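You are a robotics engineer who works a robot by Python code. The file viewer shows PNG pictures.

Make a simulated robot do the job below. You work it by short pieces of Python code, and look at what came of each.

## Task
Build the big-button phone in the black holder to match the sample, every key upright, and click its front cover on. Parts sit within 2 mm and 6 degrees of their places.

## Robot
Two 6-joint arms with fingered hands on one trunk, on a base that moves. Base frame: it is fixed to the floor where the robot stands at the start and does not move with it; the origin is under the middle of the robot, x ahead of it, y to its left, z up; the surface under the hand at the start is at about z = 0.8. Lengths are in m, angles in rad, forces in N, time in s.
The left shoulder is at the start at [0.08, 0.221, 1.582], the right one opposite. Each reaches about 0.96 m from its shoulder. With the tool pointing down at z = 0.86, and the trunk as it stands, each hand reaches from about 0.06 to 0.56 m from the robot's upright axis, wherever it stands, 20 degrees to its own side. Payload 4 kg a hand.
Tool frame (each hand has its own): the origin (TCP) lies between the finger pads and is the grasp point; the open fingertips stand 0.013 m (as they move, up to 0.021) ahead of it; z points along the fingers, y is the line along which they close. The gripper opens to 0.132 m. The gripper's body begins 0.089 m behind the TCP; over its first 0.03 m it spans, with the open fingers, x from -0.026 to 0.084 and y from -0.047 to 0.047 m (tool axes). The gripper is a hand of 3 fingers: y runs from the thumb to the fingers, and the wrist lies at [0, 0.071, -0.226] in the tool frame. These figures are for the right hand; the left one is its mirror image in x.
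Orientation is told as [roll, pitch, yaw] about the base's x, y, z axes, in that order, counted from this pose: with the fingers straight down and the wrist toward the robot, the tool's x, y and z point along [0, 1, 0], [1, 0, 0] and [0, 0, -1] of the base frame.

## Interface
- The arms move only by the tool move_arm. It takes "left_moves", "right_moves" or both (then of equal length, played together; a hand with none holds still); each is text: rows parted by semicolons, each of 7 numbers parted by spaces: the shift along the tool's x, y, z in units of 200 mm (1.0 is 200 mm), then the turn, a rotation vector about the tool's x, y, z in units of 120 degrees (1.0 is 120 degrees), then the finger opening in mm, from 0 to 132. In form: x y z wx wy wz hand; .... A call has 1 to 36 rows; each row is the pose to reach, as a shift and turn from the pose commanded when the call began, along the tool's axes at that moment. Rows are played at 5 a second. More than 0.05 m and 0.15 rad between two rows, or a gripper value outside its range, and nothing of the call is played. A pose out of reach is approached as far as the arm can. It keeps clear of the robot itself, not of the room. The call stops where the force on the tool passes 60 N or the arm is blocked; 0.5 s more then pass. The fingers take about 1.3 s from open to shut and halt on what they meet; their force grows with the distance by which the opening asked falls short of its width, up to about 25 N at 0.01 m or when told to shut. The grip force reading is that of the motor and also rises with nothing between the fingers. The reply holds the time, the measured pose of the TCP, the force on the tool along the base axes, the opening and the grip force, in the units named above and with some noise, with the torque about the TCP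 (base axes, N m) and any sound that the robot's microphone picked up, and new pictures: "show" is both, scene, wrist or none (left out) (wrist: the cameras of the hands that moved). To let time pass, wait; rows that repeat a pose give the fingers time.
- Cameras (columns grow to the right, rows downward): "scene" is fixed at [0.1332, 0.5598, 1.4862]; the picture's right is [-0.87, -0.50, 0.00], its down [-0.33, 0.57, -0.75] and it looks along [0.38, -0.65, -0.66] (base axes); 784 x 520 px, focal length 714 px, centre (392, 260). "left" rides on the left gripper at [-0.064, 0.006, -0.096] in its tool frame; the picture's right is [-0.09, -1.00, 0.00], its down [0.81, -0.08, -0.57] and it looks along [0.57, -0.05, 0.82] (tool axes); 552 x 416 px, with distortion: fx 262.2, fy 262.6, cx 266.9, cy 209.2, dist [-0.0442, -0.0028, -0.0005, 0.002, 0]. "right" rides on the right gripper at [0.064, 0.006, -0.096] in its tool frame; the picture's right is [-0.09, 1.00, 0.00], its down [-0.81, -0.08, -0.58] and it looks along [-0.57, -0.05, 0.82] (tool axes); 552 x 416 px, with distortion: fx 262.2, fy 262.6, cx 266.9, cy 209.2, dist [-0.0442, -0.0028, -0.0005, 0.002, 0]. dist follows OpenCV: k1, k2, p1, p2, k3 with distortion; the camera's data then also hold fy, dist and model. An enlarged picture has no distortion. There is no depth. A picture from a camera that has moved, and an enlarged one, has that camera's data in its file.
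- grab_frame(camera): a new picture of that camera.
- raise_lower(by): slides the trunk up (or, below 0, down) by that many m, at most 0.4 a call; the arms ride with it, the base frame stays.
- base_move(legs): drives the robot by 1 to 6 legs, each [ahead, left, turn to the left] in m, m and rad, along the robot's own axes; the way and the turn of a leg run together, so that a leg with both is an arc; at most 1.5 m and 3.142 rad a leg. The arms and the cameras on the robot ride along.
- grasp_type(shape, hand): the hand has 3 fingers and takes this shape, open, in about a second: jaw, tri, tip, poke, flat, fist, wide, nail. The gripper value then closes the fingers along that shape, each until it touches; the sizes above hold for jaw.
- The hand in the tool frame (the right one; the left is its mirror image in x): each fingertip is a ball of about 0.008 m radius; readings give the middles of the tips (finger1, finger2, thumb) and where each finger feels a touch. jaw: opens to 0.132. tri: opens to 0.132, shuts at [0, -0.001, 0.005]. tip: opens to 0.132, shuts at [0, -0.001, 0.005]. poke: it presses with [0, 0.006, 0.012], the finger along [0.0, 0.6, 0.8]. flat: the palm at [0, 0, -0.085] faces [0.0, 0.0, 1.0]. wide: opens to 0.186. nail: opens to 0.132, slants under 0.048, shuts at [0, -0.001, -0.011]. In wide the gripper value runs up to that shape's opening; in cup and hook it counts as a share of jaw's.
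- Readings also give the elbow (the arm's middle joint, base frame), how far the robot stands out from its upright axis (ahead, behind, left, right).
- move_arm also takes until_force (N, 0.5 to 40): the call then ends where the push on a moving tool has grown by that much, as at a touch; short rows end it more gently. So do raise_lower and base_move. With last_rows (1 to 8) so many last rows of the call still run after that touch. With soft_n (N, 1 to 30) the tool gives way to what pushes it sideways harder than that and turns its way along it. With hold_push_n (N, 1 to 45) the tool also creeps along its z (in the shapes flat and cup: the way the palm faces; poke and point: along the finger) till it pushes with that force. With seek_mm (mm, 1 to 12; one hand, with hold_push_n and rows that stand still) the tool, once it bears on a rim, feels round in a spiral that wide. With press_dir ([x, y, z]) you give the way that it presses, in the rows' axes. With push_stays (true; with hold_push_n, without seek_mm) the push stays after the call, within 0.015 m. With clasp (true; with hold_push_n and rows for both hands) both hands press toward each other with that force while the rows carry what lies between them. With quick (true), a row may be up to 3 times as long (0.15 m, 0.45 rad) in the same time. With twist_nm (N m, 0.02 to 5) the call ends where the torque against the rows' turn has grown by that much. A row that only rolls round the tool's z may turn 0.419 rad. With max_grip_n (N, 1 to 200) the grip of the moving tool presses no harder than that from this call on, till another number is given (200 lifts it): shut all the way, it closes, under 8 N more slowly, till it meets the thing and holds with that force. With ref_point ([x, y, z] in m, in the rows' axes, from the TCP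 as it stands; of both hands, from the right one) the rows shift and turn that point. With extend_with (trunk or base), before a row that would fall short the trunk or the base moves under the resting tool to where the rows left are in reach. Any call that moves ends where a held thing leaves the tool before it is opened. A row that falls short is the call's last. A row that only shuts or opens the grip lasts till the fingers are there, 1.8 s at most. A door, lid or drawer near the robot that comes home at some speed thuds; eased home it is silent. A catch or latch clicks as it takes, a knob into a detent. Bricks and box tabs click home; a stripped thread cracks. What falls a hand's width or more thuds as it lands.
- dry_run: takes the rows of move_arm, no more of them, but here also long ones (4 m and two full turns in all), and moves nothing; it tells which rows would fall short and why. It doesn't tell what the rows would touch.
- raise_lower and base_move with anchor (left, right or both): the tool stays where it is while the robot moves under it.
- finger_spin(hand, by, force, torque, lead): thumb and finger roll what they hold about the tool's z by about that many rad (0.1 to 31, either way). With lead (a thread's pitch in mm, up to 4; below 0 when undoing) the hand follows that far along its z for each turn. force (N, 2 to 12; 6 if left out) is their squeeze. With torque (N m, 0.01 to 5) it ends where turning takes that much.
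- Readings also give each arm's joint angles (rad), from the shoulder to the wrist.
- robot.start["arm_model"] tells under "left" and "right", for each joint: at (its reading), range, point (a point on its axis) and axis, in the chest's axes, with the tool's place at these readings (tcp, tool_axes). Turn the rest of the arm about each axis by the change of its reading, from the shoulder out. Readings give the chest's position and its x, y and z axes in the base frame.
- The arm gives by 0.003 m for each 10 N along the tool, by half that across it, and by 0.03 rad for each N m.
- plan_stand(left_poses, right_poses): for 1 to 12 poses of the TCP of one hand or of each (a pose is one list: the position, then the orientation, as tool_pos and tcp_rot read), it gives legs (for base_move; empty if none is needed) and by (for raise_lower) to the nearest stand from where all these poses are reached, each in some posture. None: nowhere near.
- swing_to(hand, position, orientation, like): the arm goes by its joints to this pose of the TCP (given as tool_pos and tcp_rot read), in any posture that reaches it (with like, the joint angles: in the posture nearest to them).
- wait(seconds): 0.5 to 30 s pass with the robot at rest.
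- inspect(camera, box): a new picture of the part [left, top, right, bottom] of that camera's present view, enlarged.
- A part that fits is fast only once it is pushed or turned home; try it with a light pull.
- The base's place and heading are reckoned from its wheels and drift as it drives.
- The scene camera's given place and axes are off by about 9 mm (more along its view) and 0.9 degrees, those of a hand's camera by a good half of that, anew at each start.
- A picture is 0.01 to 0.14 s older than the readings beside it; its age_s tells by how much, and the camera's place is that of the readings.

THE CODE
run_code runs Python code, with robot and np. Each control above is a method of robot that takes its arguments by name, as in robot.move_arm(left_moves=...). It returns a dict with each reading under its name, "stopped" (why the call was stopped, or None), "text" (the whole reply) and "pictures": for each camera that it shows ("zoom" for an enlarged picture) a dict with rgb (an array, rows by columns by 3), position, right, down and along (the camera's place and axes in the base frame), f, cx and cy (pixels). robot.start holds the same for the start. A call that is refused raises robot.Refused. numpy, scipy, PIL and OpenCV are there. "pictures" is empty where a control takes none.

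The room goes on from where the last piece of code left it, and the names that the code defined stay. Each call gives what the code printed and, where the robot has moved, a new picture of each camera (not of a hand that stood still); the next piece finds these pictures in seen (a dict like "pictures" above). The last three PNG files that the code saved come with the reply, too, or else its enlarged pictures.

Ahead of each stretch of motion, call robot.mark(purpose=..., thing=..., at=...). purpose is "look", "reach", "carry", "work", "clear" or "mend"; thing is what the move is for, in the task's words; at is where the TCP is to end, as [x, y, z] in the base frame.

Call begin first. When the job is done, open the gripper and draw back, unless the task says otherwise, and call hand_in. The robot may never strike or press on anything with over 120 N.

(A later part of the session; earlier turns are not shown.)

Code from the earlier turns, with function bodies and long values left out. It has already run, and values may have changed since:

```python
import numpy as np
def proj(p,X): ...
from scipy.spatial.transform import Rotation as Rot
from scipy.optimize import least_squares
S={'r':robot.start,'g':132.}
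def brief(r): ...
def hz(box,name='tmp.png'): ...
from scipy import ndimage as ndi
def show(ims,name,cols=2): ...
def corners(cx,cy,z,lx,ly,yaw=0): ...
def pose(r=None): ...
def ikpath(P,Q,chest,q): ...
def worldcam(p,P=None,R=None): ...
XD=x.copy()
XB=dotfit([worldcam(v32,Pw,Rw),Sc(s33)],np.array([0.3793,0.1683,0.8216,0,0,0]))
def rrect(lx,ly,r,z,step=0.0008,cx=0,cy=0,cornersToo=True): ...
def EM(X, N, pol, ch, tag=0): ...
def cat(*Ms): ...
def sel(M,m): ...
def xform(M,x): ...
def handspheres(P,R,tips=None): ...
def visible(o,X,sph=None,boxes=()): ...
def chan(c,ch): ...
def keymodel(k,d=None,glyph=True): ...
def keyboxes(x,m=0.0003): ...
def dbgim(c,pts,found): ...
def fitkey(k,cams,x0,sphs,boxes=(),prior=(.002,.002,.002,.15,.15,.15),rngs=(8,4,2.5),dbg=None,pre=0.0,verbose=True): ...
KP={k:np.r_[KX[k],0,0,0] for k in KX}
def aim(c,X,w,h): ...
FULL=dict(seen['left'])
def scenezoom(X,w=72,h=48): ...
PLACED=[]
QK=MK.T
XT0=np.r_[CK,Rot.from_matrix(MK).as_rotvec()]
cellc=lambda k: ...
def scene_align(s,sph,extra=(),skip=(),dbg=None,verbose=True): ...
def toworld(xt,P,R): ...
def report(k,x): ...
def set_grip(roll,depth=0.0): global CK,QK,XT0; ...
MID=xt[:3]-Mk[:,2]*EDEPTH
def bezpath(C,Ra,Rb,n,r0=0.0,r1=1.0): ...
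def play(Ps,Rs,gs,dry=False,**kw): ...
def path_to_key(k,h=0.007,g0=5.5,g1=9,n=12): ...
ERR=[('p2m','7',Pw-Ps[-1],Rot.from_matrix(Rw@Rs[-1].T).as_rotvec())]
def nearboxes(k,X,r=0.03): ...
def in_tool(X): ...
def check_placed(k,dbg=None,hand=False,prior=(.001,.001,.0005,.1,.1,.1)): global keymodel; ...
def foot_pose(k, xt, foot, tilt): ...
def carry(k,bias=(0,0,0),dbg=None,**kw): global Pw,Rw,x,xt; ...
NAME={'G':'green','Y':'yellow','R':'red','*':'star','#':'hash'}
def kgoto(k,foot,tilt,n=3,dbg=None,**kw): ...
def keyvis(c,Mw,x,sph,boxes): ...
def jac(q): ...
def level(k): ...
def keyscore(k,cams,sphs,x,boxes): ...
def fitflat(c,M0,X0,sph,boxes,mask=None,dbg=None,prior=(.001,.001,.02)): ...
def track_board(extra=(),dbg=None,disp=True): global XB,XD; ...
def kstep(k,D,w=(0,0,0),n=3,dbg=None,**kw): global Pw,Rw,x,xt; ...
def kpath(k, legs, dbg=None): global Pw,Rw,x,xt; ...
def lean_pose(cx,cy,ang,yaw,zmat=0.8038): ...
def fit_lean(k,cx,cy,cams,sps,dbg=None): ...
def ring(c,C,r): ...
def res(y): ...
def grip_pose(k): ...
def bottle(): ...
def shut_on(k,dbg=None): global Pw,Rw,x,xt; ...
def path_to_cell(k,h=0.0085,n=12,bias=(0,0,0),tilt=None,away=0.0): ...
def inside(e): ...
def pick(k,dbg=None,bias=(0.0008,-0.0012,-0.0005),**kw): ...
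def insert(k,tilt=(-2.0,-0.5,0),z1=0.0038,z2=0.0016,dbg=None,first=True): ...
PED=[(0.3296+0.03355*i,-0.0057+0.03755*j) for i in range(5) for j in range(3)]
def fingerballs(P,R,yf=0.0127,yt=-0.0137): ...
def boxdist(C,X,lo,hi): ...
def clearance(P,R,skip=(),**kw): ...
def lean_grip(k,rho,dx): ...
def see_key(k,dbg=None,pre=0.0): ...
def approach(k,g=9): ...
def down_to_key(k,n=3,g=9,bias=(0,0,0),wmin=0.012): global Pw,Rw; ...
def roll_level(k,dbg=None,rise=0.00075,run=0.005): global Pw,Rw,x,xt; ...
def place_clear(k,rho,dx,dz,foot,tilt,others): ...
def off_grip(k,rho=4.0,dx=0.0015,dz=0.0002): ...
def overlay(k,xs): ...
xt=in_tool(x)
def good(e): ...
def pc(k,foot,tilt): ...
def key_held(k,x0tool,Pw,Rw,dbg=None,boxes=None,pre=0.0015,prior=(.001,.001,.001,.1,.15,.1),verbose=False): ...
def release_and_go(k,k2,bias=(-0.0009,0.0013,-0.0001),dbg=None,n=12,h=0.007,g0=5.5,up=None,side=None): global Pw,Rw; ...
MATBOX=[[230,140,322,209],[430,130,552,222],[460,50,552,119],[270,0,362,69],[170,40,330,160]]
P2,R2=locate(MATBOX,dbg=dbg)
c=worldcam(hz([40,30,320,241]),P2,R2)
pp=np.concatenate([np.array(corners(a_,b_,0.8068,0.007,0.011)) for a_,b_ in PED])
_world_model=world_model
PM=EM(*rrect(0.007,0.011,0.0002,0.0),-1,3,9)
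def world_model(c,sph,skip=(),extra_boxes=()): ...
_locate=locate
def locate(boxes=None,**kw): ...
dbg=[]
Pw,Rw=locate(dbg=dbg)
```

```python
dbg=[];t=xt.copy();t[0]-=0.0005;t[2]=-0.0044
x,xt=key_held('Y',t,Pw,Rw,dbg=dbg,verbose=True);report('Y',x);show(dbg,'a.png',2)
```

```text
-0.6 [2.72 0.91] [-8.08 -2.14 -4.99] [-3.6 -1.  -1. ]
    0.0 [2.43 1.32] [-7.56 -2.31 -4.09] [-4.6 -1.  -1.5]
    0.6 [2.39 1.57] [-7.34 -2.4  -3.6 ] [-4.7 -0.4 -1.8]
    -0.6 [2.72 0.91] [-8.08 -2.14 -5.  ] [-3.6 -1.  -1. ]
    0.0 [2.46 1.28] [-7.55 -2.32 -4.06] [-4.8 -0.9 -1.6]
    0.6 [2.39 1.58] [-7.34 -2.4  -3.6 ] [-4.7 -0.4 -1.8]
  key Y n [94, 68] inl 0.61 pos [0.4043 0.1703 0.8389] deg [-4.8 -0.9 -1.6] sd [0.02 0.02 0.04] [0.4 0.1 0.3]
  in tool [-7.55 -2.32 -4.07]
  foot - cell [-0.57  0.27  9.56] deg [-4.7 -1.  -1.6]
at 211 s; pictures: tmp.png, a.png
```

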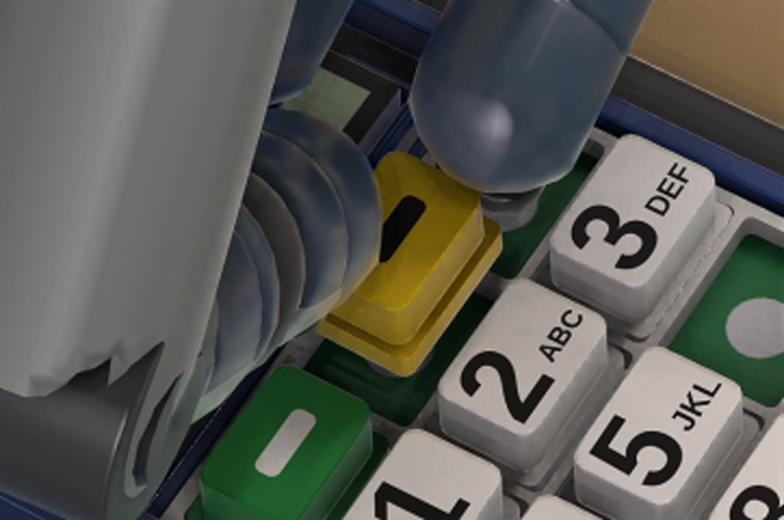

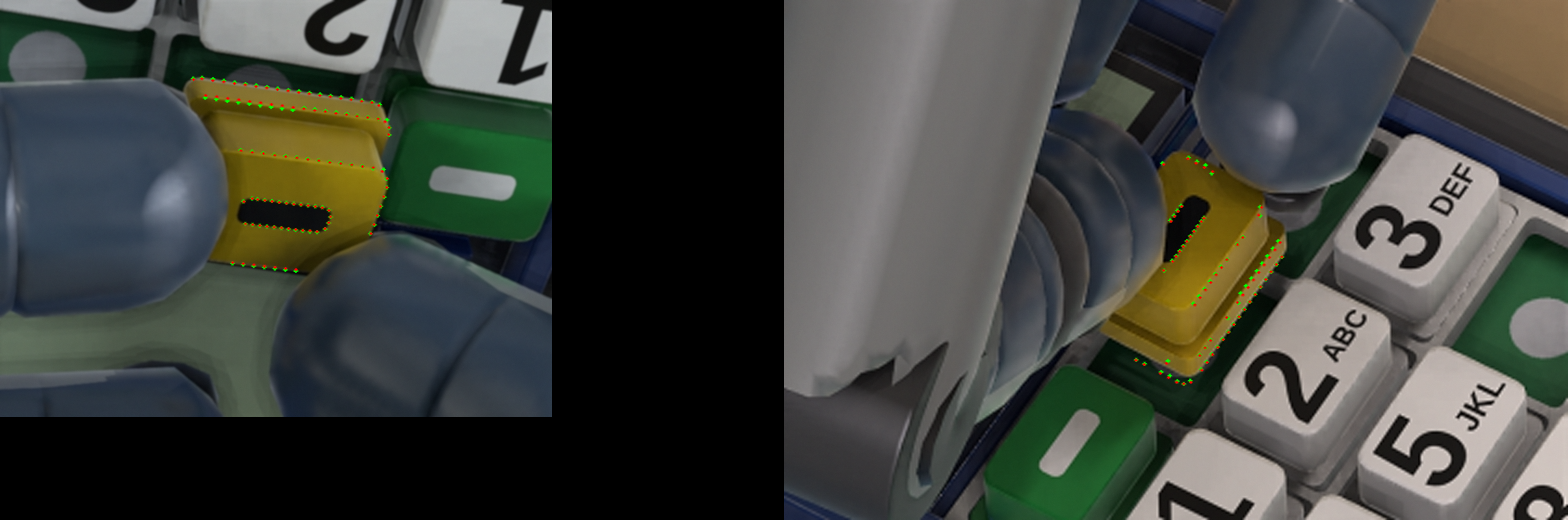

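```python
def scene_shift(k,X,s,sph,boxes,span=16):
    Mw=xform(keymodel(k),X);M=sel(Mw,keyvis(s,Mw,X,sph,boxes));uv=proj(s,M['X']);n=proj(s,M['X']+1e-4*M['N'])-uv;n/=np.linalg.norm(n,axis=1)[:,None]
    ax=np.arange(-span,span+.1,1.0);Dd=np.array([[a_,b_] for a_ in ax for b_ in ax]);U=uv[None]+Dd[:,None];tot=np.zeros(U.shape[:2])
    for ch in np.unique(M['ch']):
        m=M['ch']==ch;gy,gx=np.gradient(ndi.gaussian_filter(chan(s,ch),1.8))
        tot[:,m]=sum(ndi.map_coordinates(g,[U[:,m,1],U[:,m,0]],order=1)*n[m,j] for j,g in enumerate((gx,gy)))
    tot=np.sqrt(np.clip(np.where(M['pol']==0,np.abs(tot),tot*M['pol']),0,10)).mean(1);return Dd[tot.argmax()],tot.max()
s=scenezoom(x[:3]-[0,0,.004],60,40);sp=handspheres(Pw,Rw);d_,t_=scene_shift('Y',x,s,None,nearboxes('Y',x));print(d_,t_)
d_,t_=scene_shift('Y',x,s,sp[1],nearboxes('Y',x));print(d_,t_)
c=worldcam(hz([228,150,320,219]),Pw,Rw);uc=proj(c,x[:3])[0];us=proj(s,x[:3])[0]+d_
o=least_squares(lambda y:np.r_[(proj(c,y)[0]-uc)/13.7,(proj(s,y)[0]-us)/11],x[:3],x_scale=1e-3);print('shift mm',(o.x-x[:3])*1e3,'res mm',o.fun)
y=x.copy();y[:3]=o.x;dbg=[];y=fitkey('Y',[c,s],y,sp,nearboxes('Y',x),prior=(.001,.001,.001,.1,.1,.1),rngs=(3.5,2.5),dbg=dbg);print(keyscore('Y',[c,s],sp,y,()),in_tool(y)[:3]*1e3);report('Y',y)
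s2=scenezoom(x[:3]-[0.012,0,.004],90,60);scene_align(s2,sp[1],keyboxes(x,0.002),dbg=dbg)
show(dbg,'a.png',2)
```

```text
[ 4. -9.] 2.1683937985320716
[ 3. -9.] 2.5570980248496618
shift mm [-0.335  -0.2467  0.9232] res mm [-0.1012  0.2254  0.1354  0.1842]
  key Y n [55, 98] inl 0.80 pos [0.404  0.17   0.8399] deg [-3.2 -0.7 -1. ] sd [0.02 0.01 0.03] [0.3 0.1 0.2]
[1.62   2.3038] [-7.8195 -2.1055 -5.0611]
  foot - cell [-0.9  0.2 10.5] deg [-3.2 -0.8 -1. ]
  scene shift px [-0.02  0.18] n 1101 inl 0.96
at 211 s; pictures: tmp.png, a.png
```

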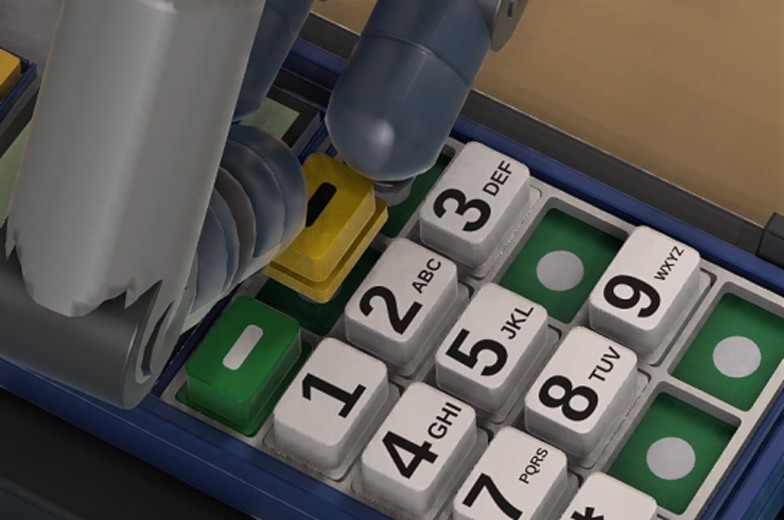

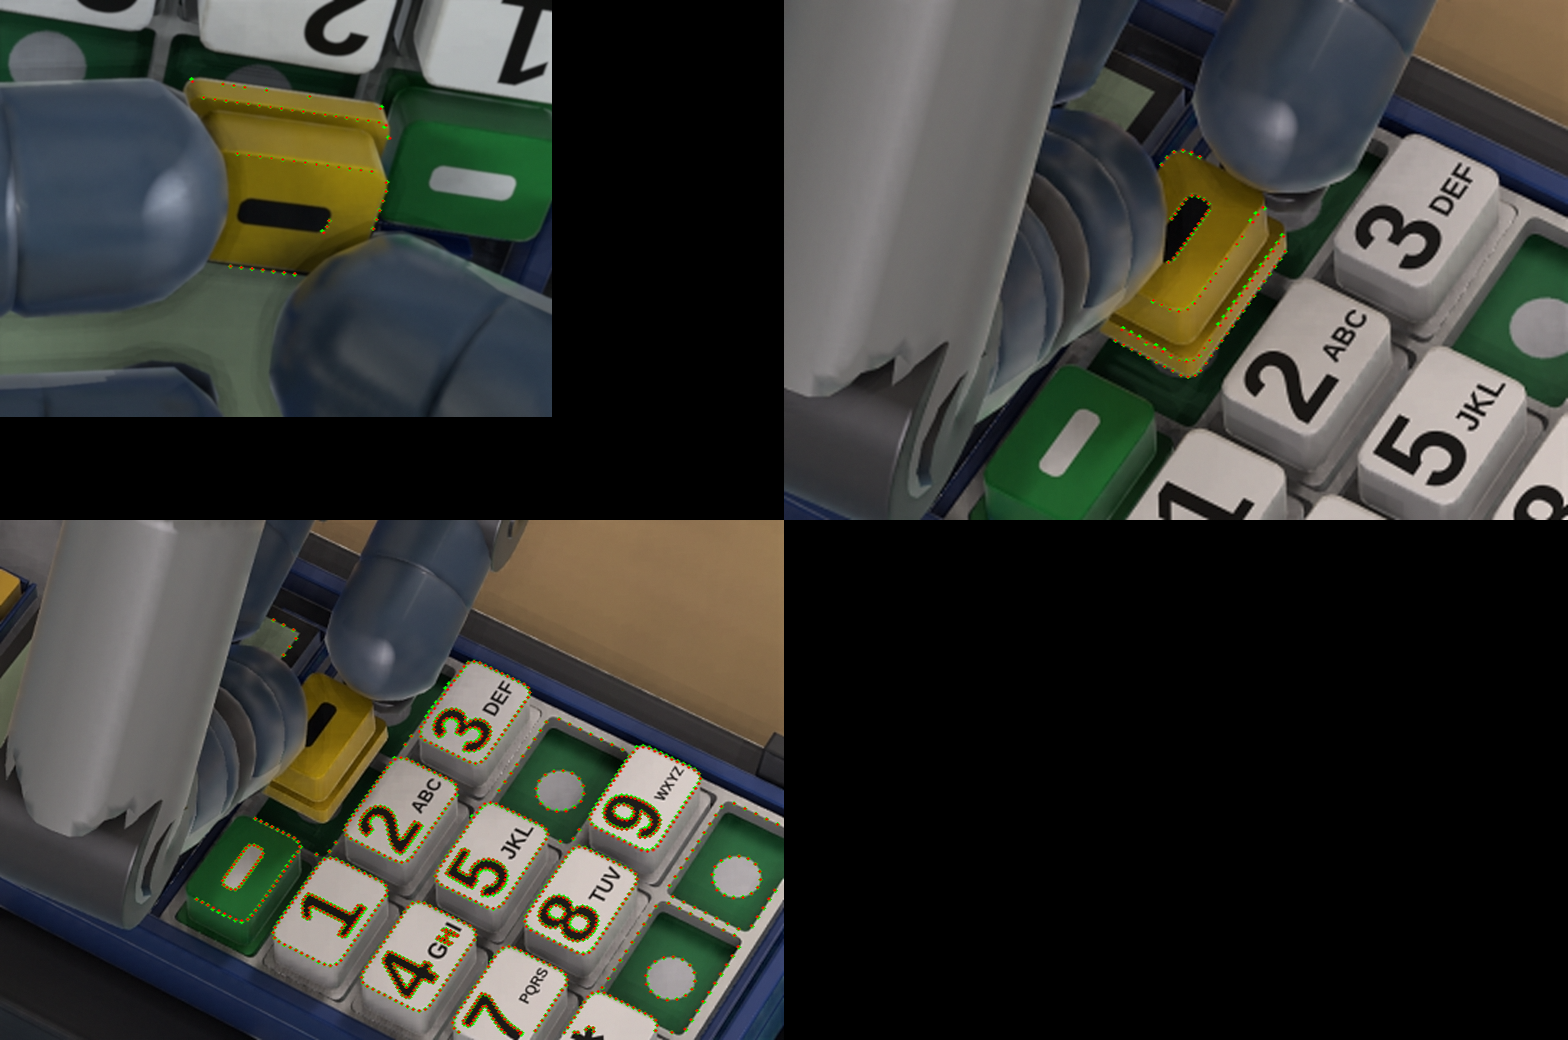

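```python
def key_held(k,x0tool,Pw,Rw,dbg=None,boxes=None,pre=0.0015,prior=(.001,.001,.001,.1,.15,.1),verbose=False):
    x0=toworld(x0tool,Pw,Rw)
    if boxes is None:boxes=nearboxes(k,x0)
    c=worldcam(hz([228,150,320,219]),Pw,Rw);sp=handspheres(Pw,Rw);s=scenezoom(x0[:3]-[0,0,.004],60,40);res=[]
    for pr in[(.0004,.0004,.0004)+tuple(prior[3:]),(.0003,.0003,.0001,.004,.02,.01)]:
        xa=fitkey(k,[c],x0,sp[:1],boxes,prior=pr,pre=pre,verbose=False)
        ray_=xa[:3]-c['position'];ray_/=np.linalg.norm(ray_);xa[:3]+=ray_*((x0[:3]-xa[:3])@Rw[:,2]/(ray_@Rw[:,2]))
        d_,t_=scene_shift(k,xa,s,sp[1],boxes,span=11);u0=proj(s,xa[:3])[0];v=(proj(s,xa[:3]+ray_*1e-3)[0]-u0)
        t=(v@d_)/(v@v+4.0);y=xa.copy();y[:3]+=ray_*t*1e-3;r_=d_-v*t;s2=dict(s);s2['cx']=s['cx']+r_[0];s2['cy']=s['cy']+r_[1]
        y=fitkey(k,[c,s2],y,sp,boxes,prior=(.0005,.0005,.0005)+tuple(prior[3:]),rngs=(3.5,2.5),verbose=False);sc_=keyscore(k,[c,s2],sp,y,boxes)
        dw=(Rot.from_rotvec(y[3:])*Rot.from_rotvec(x0[3:]).inv()).as_rotvec();res.append((sc_.sum()-0.15*(dw[0]/0.04)**2-0.1*(np.linalg.norm(r_)/4)**2,y,s2,r_,t))
    _,y,s2,r_,t=max(res,key=lambda a:a[0]);x=fitkey(k,[c,s2],y,sp,boxes,prior=prior,rngs=(2.5,),dbg=dbg)
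    xt=np.r_[Rw.T@(x[:3]-Pw),Rot.from_matrix(Rw.T@Rot.from_rotvec(x[3:]).as_matrix()).as_rotvec()];print('  in tool',(xt[:3]*1e3).round(2),'depth step %.2f'%t,'cameras differ mm',(r_/11).round(2))
    return x,xt
x,xt=key_held('Y',xt,Pw,Rw);report('Y',x)
dbg=[];print(insert('Y',tilt=(-4.5,-0.5,0),dbg=dbg,z1=0.0042,z2=0.0019))
if dbg:show(dbg,'a.png',2)
```

```text
key Y n [87, 85] inl 0.71 pos [0.4039 0.1701 0.8396] deg [-3.5 -0.7 -1.1] sd [0.02 0.01 0.03] [0.2 0.1 0.2]
  in tool [-7.94 -2.21 -4.73] depth step -0.94 cameras differ mm [-0.26 -0.42]
  foot - cell [-1.01  0.26 10.17] deg [-3.4 -0.8 -1.1]
t 212.4 stop None pos [0.4145, 0.1678, 0.83] rot [0.071, 0.054, -1.44] F [0.4, 0.3, -0.1] w 0.0027 gf 2.8 q [-0.396, -0.03, 0.0, 1.408, -0.675, -1.723, -1.002] chest 1.5296
  tips [[-0.0128, 0.0103, -0.011], [0.0121, 0.0063, -0.0112], [0.0001, -0.0112, -0.0117]] touch [[-0.0069, 0.0047, -0.0022], None, [-0.0045, -0.0085, -0.0019]] []
  board moved [-0.05  0.01  0.68] n 125 inl 1.00
  loc n [706, 11, 398, 68, 706, 158] inl 0.83 d [-0.33  0.31  0.07] [-2.2 -4.3 -1.2] sd [0.01 0.01 0.02]
  asked [ 0.87 -0.37 -5.97] got [ 1.85 -0.9  -5.27]
  by the old grip:  foot - cell [ 0.88 -0.82  4.9 ] deg [-3.4 -0.8 -0. ]
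  key Y n [95, 101] inl 0.62 pos [0.4058 0.1693 0.8343] deg [-5.6 -0.5 -0.4] sd [0.02 0.01 0.02] [0.2 0.1 0.2]
  in tool [-7.86 -2.46 -4.67] depth step -0.05 cameras differ mm [-0.39 -0.52]
  foot - cell [ 0.9  -0.85  4.88] deg [-5.5 -0.6 -0.4]
  corners z [5.6 4.1 5.7 4.2]
t 213.4 stop None pos [0.4148, 0.1668, 0.8253] rot [0.071, 0.054, -1.44] F [0.4, 0.5, -1.0] w 0.0027 gf 2.8 q [-0.398, -0.028, 0.0, 1.395, -0.674, -1.714, -0.993] chest 1.5296
  tips [[-0.0128, 0.0103, -0.011], [0.0121, 0.0063, -0.0112], [0.0001, -0.0112, -0.0117]] touch [[-0.0073, 0.0055, -0.0034], None, [-0.0053, -0.0102, -0.0004]] []
  board moved [ 0.04 -0.33 -5.02] n 126 inl 1.00
  loc n [627, 17, 370, 57, 714, 154] inl 0.81 d [-1.33  0.95  1.06] [-1.6 -3.8 -1.2] sd [0.01 0.01 0.02]
  asked [-0.76  1.02 -3.08] got [-0.7  -0.37 -3.71]
  by the old grip:  foot - cell [ 0.15 -0.75  1.18] deg [-5.5 -0.6 -0.1]
  key Y n [61, 54] inl 0.72 pos [0.4051 0.169  0.8305] deg [-5.2 -2.   0.2] sd [0.02 0.01 0.03] [0.3 0.2 0.2]
  in tool [-7.83 -2.55 -4.61] depth step 0.00 cameras differ mm [0. 0.]
  foot - cell [ 0.4  -0.61  1.13] deg [-5.2 -2.1  0.5]
  corners z [1.6 0.2 2.  0.6]
True
at 213 s; pictures: scene, left, tmp.png, a.png
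```

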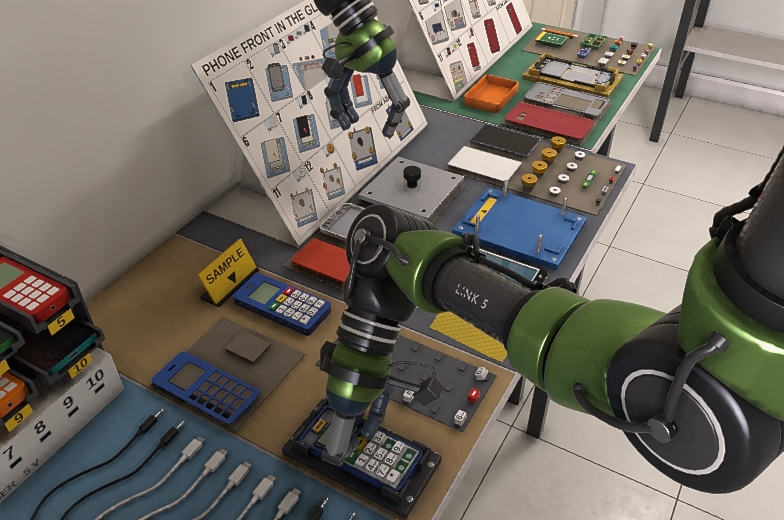

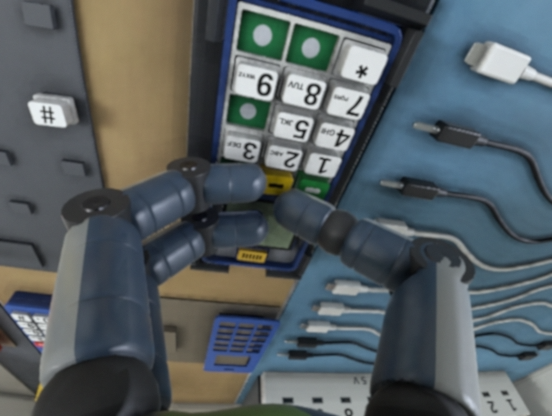

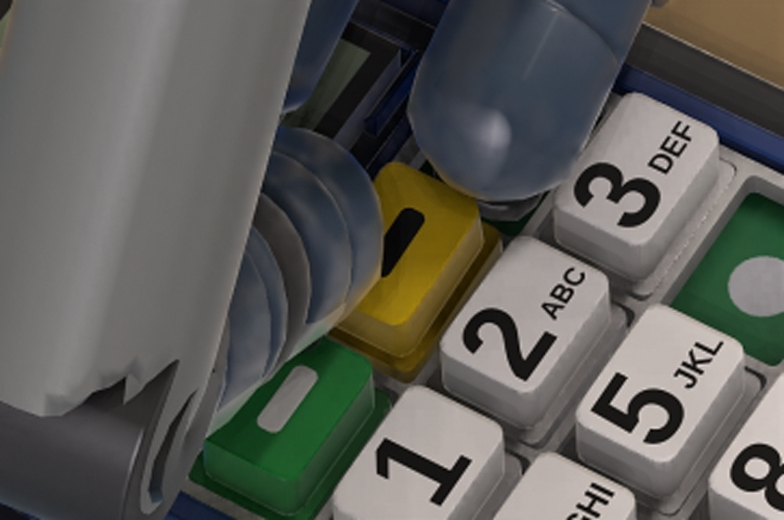

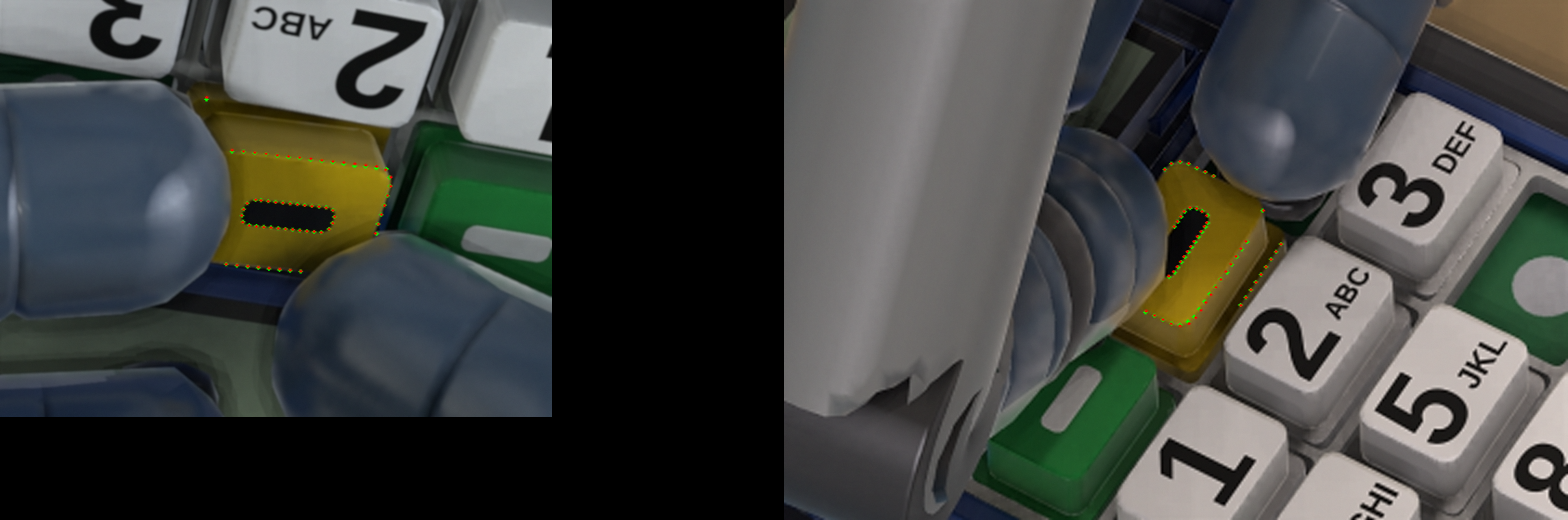

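```python
print(S['r']['chest position'])
for rho in(26,30,34,38):
    P_,Q_=lean_grip('0',rho,-0.001);print(rho,clearance(P_,Q_),'shut',clearance(P_,Q_,yf=0.0104,yt=-0.0106)['0'])
```

```text
[0.0034, -0.0011, 1.5296]
26 {'mat': (6.4, 3.6, 10.5), 'ped': (7.4, 2.6, 10.8), '0': (1.9, 8.9, 2.7)} shut (-0.1, 8.0, 1.8)
30 {'mat': (6.2, 5.1, 10.9), 'ped': (7.2, 3.9, 10.8), '0': (1.9, 9.1, 2.7)} shut (-0.1, 8.3, 1.7)
34 {'mat': (5.9, 6.5, 11.2), 'ped': (7.0, 5.1, 10.8), '0': (1.9, 9.4, 2.5)} shut (-0.1, 8.6, 1.6)
38 {'mat': (5.7, 7.8, 11.5), 'ped': (6.8, 6.4, 10.8), '0': (1.9, 9.7, 2.4)} shut (-0.1, 8.9, 1.5)
at 213 s; pictures: none, as the robot has not moved
```

```python
q0=np.array(S['r']['left_joint angles'])
tg={}
for rho in(28,32):tg['0/%d'%rho]=lean_grip('0',rho,-0.001)
P_,Q_=tg['0/32'];tg['0 up']=(P_+[0,0,0.012],Q_)
tg['0 lev+20']=(np.array([0.34,-0.003,0.83]),QK)
for k in 'R6#':
    tg[k]=grip_pose(k);tg[k+'+25']=(tg[k][0]+[0,0.003,0.025],tg[k][1])
for k in '0R6#':tg['cell'+k]=foot_pose(k,XT0,np.array([0,0,0.012]),np.radians([-3,0,0]))
for cz in(1.53,1.55,1.565,1.58):
    ch=np.array([0.0034,-0.0011,cz]);print(cz,{k:tuple(float(round(v,2)) for v in ikpath(P_,Q_,ch,q0)[0][[3,5]]) for k,(P_,Q_) in tg.items()})
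```

```text
1.53 {'0/28': (0.91, -1.96), '0/32': (0.96, -1.96), '0 up': (1.03, -2.0), '0 lev+20': (1.17, -2.0), 'R': (1.19, -1.94), 'R+25': (1.31, -2.01), '6': (1.28, -1.92), '6+25': (1.4, -1.99), '#': (1.08, -1.85), '#+25': (1.21, -1.92), 'cell0': (1.55, -1.79), 'cellR': (1.4, -1.77), 'cell6': (1.47, -1.8), 'cell#': (1.53, -1.82)}
1.55 {'0/28': (0.77, -1.88), '0/32': (0.84, -1.88), '0 up': (0.92, -1.93), '0 lev+20': (1.08, -1.94), 'R': (1.09, -1.88), 'R+25': (1.22, -1.96), '6': (1.19, -1.86), '6+25': (1.31, -1.93), '#': (0.97, -1.79), '#+25': (1.12, -1.86), 'cell0': (1.47, -1.74), 'cellR': (1.32, -1.72), 'cell6': (1.39, -1.75), 'cell#': (1.45, -1.77)}
1.565 {'0/28': (0.64, -1.8), '0/32': (0.72, -1.82), '0 up': (0.82, -1.87), '0 lev+20': (0.99, -1.89), 'R': (1.01, -1.83), 'R+25': (1.15, -1.91), '6': (1.11, -1.82), '6+25': (1.24, -1.89), '#': (0.88, -1.73), '#+25': (1.04, -1.82), 'cell0': (1.41, -1.71), 'cellR': (1.25, -1.68), 'cell6': (1.32, -1.71), 'cell#': (1.39, -1.74)}
1.58 {'0/28': (0.43, -1.69), '0/32': (0.57, -1.73), '0 up': (0.7, -1.8), '0 lev+20': (0.9, -1.84), 'R': (0.91, -1.78), 'R+25': (1.07, -1.86), '6': (1.03, -1.77), '6+25': (1.17, -1.85), '#': (0.77, -1.67), '#+25': (0.95, -1.77), 'cell0': (1.34, -1.67), 'cellR': (1.18, -1.64), 'cell6': (1.26, -1.67), 'cell#': (1.32, -1.7)}
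at 213 s; pictures: none, as the robot has not moved
```

```python
def arrive(k,k2,Ps,Rs,dbg):
    global Pw,Rw
    KP[k]=np.r_[cellc(k),XB[3:]];PLACED.append(k);Pw,Rw=Ps[-1],Rs[-1]
    track_board();Pw,Rw=locate(MATBOX)
    print('  err',((Pw-Ps[-1])*1e3).round(2));flat=True
    for kk in PLACED:
        if kk==k or np.linalg.norm(cellc(kk)-cellc(k))<0.023:
            y=check_placed(kk,dbg if kk==k else None);KP[kk]=np.r_[y[:2],cellc(kk)[2],XB[3:5],y[5]]
            flat&=abs(y[2]-cellc(kk)[2])<0.0005 and np.abs(y[3:5]).max()<0.05 and np.abs(y[:2]-cellc(kk)[:2]).max()<0.0007
    KP[k2]=see_key(k2,dbg);return flat
Pg,Q=lean_grip('0',29,-0.001)
robot.mark(purpose='clear',thing='key yellow',at=[float(v) for v in Pw+[0,-0.0007,0.02]])
play([Pw,Pw+[0,-0.0007,0.0004]],[Rw,Rw],[6,6]);Pw=Pw+[0,-0.0007,0.0004];z0=pose()[0][2]
r=robot.raise_lower(by=0.02);S['r']=r;brief(r);Pw=Pw+[0,0,pose()[0][2]-z0]
Ph=Pg+[-0.0005,0.0013,0.008];C=[Pw,Pw+[-0.005,-0.02,0.006],np.r_[Ph[:2]+[0.01,0.04],0.848],Ph+[0,0,0.014],Ph]
Ps,Rs=bezpath(C,Rw,Q,11,0.05,0.85);Ps+=[Ph];Rs+=[Q];gs=[6]+[9.2]*11;dbg=[]
if play(Ps,Rs,gs,dry=True):
    robot.mark(purpose='reach',thing='key 0',at=[float(v) for v in Pg]);play(Ps,Rs,gs)
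    print(arrive('Y','0',Ps,Rs,dbg));show(dbg,'a.png',2)
```

```text
t 214.3 stop None pos [0.4149, 0.1667, 0.8254] rot [0.071, 0.054, -1.44] F [-0.3, -0.1, 0.4] w 0.0055 gf 0.1 q [-0.398, -0.028, 0.0, 1.395, -0.674, -1.714, -0.993] chest 1.5296
t 215.4 stop None pos [0.4147, 0.1658, 0.846] rot [0.069, 0.054, -1.44] F [0.7, 0.2, 0.1] w 0.0055 gf 0.0 q [-0.4, -0.028, 0.0, 1.396, -0.674, -1.717, -0.993] chest 1.5501
every row is in reach
t 218.6 stop None pos [0.3446, -0.0047, 0.8165] rot [-0.064, 0.164, -1.408] F [-1.0, -0.3, -0.1] w 0.0081 gf 0.1 q [-0.841, 0.281, 0.0, 0.878, -0.4, -1.927, -0.571] chest 1.5495
  board moved [0.05 0.28 5.4 ] n 158 inl 0.99
  display moved [0.   0.   0.05] n 88 inl 1.00
  loc n [151, 82, 179, 135, 246, 691, 739, 100] inl 0.80 d [-2.21  0.03  0.46] [-1.  -0.5 -0.4] sd [0.01 0.01 0.03]
  err [-0.24 -0.29 -0.05]
  placed G inl 0.84 top - seat [ 0.25  0.17 -0.17] deg [-0.8  1.  -0.5]
  placed 3 inl 0.72 top - seat [-0.31 -0.16  0.07] deg [-0.1 -0.6  0.2]
  placed 1 inl 0.83 top - seat [ 0.19  0.21 -0.01] deg [-0.8 -0.3  0.4]
  placed 2 inl 0.75 top - seat [ 0.28  0.01 -0.07] deg [-0.  -0.4  0.3]
  placed Y inl 0.71 top - seat [0.35 0.18 0.  ] deg [ 0.1 -0.4  0.2]
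  key 0 n [135, 96] inl 0.68 pos [ 0.3388 -0.0051  0.8131] deg [-0.5 33.9  3.1] sd [0.01 0.01 0.02] [0.2 0.1 0.2]
True
at 219 s; pictures: scene, right, left, tmp.png, a.png
```

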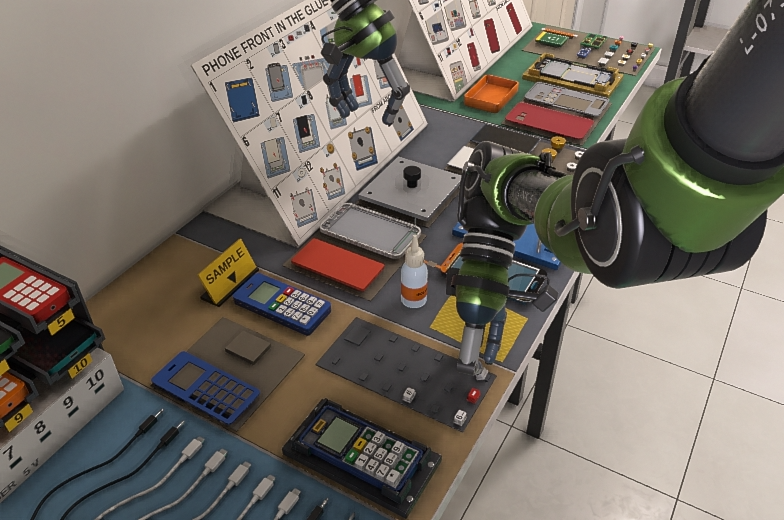

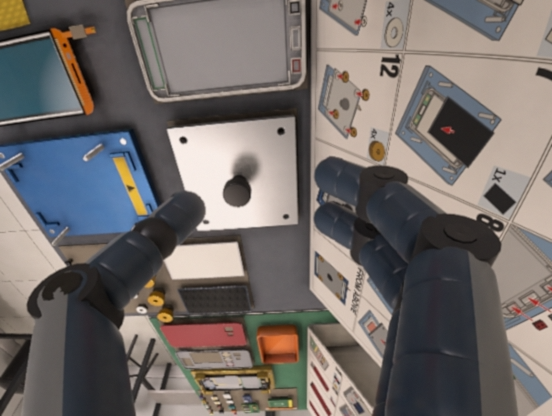

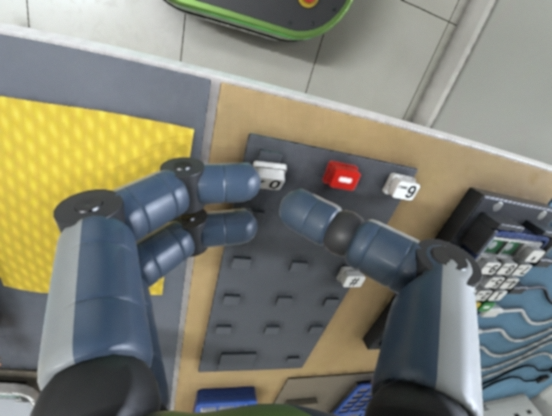

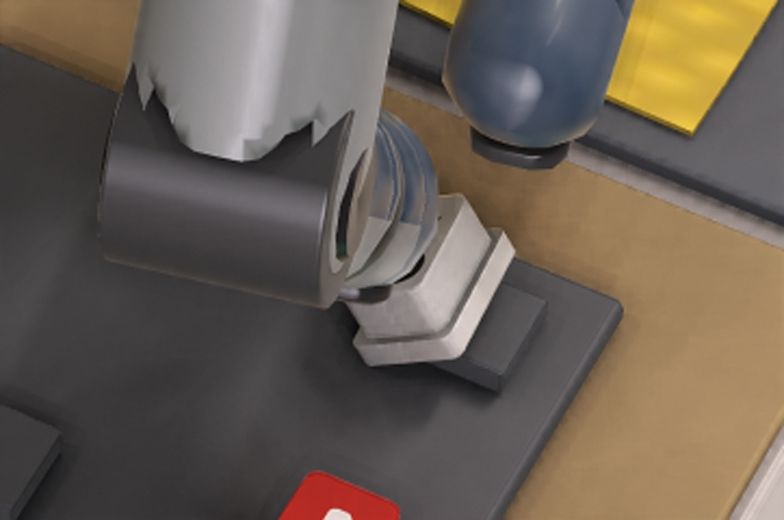

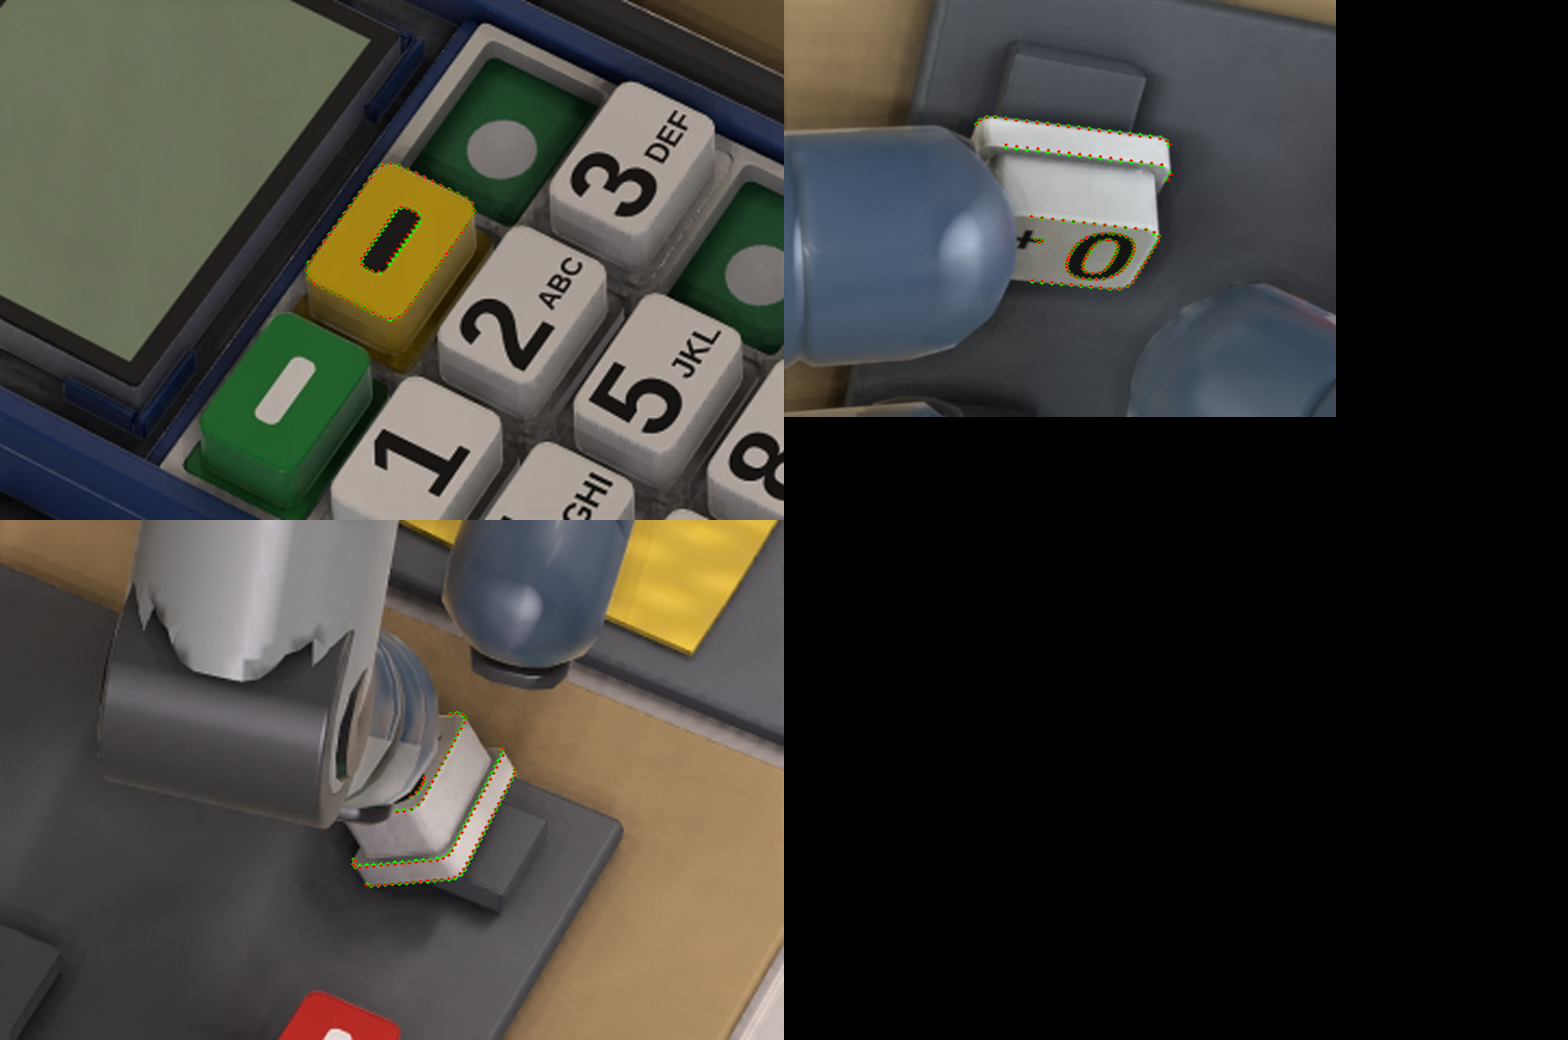

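```python
def good(e):return abs(e[0])<0.0011 and abs(e[1])<0.0013 and -0.0007<e[2]<0.0007
lean_grip('0',29,-0.001);dbg=[]
if approach('0',g=9.2):
    print(clearance(Pw,Rw));shut_on('0',dbg);show(dbg,'a.png',2)
    pin=Pw+Rw@MID;pk=(pin-x[:3])@Rot.from_rotvec(x[3:]).as_matrix();print('pinch',pin,'in key',pk*1e3)
```

```text
t 219.5 stop None pos [0.3449, -0.0053, 0.8082] rot [-0.066, 0.165, -1.405] F [-1.0, 0.1, -1.0] w 0.0081 gf 0.1 q [-0.84, 0.307, 0.0, 0.81, -0.394, -1.892, -0.555] chest 1.5495
  tips [[-0.0117, 0.0121, -0.0112], [0.0121, 0.0113, -0.0108], [0.0002, -0.0135, -0.0112]] touch None []
  loc n [151, 91, 169, 148, 286, 765, 834, 59] inl 0.79 d [-1.85 -0.03  0.37] [ 1.4  1.3 -2.4] sd [0.01 0.01 0.02]
  asked [ 0.64 -0.77 -7.88] [0. 0. 0.] got [ 0.66 -0.67 -8.4 ] [3.1 3.9 1.4]
  hand - grip pose [-0.1   0.3  -0.42] [-0.4  0.  -0.4]
{'mat': (5.8, 4.2, 10.4), 'ped': (6.7, 3.0, 10.5), '0': (1.4, 8.7, 2.5)}
t 220.2 stop None pos [0.3449, -0.0051, 0.8084] rot [-0.066, 0.165, -1.406] F [-0.3, -0.1, 0.7] w 0.0002 gf 3.1 q [-0.84, 0.307, 0.0, 0.812, -0.394, -1.892, -0.555] chest 1.5495
  tips [[-0.0118, 0.011, -0.0092], [0.0119, 0.0069, -0.0124], [0.0002, -0.01, -0.011]] touch [[-0.0079, 0.0047, -0.0036], None, [-0.0055, -0.0084, -0.0015]] []
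  loc n [151, 75, 170, 331, 819, 877, 51] inl 0.80 d [-1.92 -0.3   0.56] [ 0.1  1.7 -1.6] sd [0.01 0.02 0.03]
  key 0 n [110, 76] inl 0.65 pos [ 0.3385 -0.0053  0.8132] deg [ 1.  30.5  2.2] sd [0.01 0.01 0.03] [0.3 0.2 0.2]
  in tool [-4.65 -1.51 -3.72] depth step 0.39 cameras differ mm [0.03 0.05]
  held True ok True
pinch [ 0.3367 -0.0049  0.8121] in key [-0.9633  0.4476 -1.8566]
at 220 s; pictures: scene, left, tmp.png, a.png
```

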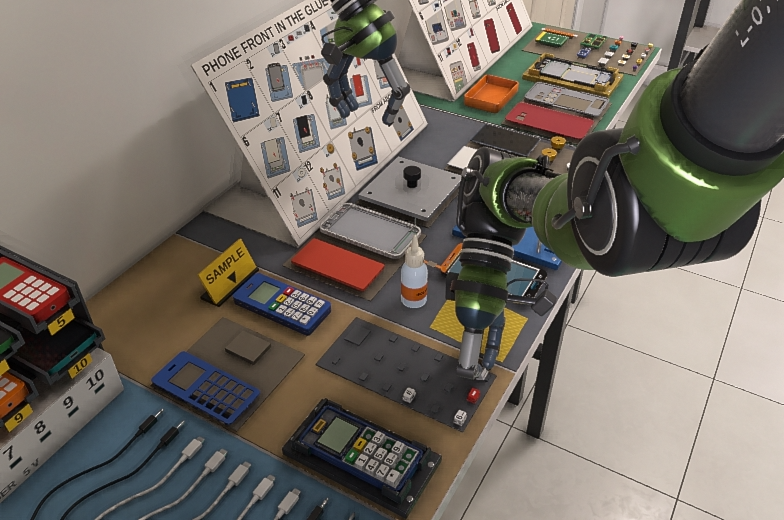

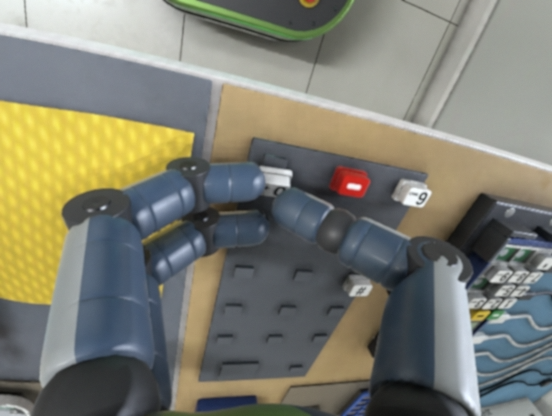

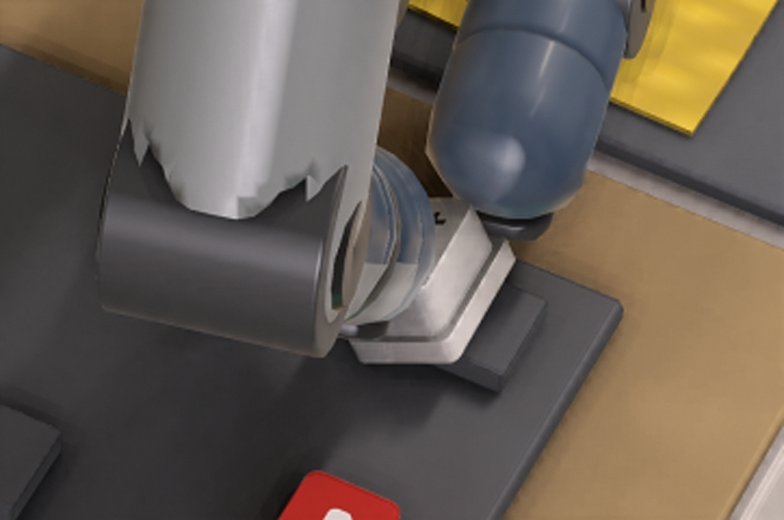

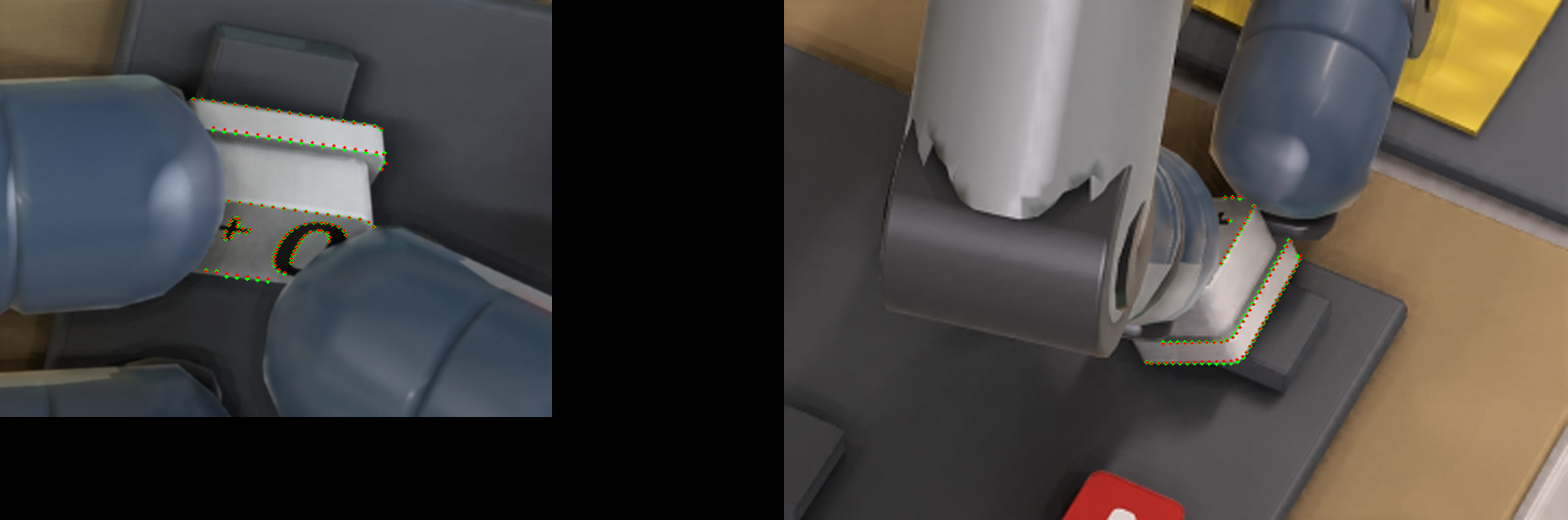

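```python
dbg=[];roll_level('0',dbg,rise=0.0004,run=0.0055);show(dbg,'a.png',2)
```

```text
t 221.5 stop None pos [0.339, -0.0064, 0.8091] rot [0.118, 0.142, -1.378] F [1.1, -0.3, 2.6] w 0.0014 gf 3.2 q [-0.922, 0.208, 0.0, 0.963, -0.447, -1.897, -0.403] chest 1.5495
  tips [[-0.0118, 0.011, -0.0092], [0.0119, 0.0069, -0.0124], [0.0002, -0.01, -0.011]] touch [[-0.0063, 0.0065, -0.0037], None, [-0.0036, -0.0071, -0.0023]] []
True
  loc n [135, 68, 181, 175, 547, 623, 41] inl 0.77 d [-0.44  0.86  1.28] [ 2.   4.5 -1.3] sd [0.02 0.03 0.04]
code157:8: RuntimeWarning: Mean of empty slice.
  tot=np.sqrt(np.clip(np.where(M['pol']==0,np.abs(tot),tot*M['pol']),0,10)).mean(1);return Dd[tot.argmax()],tot.max()
numpy/_core/_methods.py:136: RuntimeWarning: invalid value encountered in divide
  ret = um.true_divide(
  key 0 n [96, 0] inl 0.79 pos [ 0.3334 -0.0061  0.8147] deg [-0.2  3.1  3.7] sd [0.09 0.05 0.13] [0.4 0.2 0.3]
  in tool [-4.68 -1.01 -4.74] depth step 0.30 cameras differ mm [-0.8  -1.14]
at 222 s; pictures: scene, left, tmp.png, a.png
```

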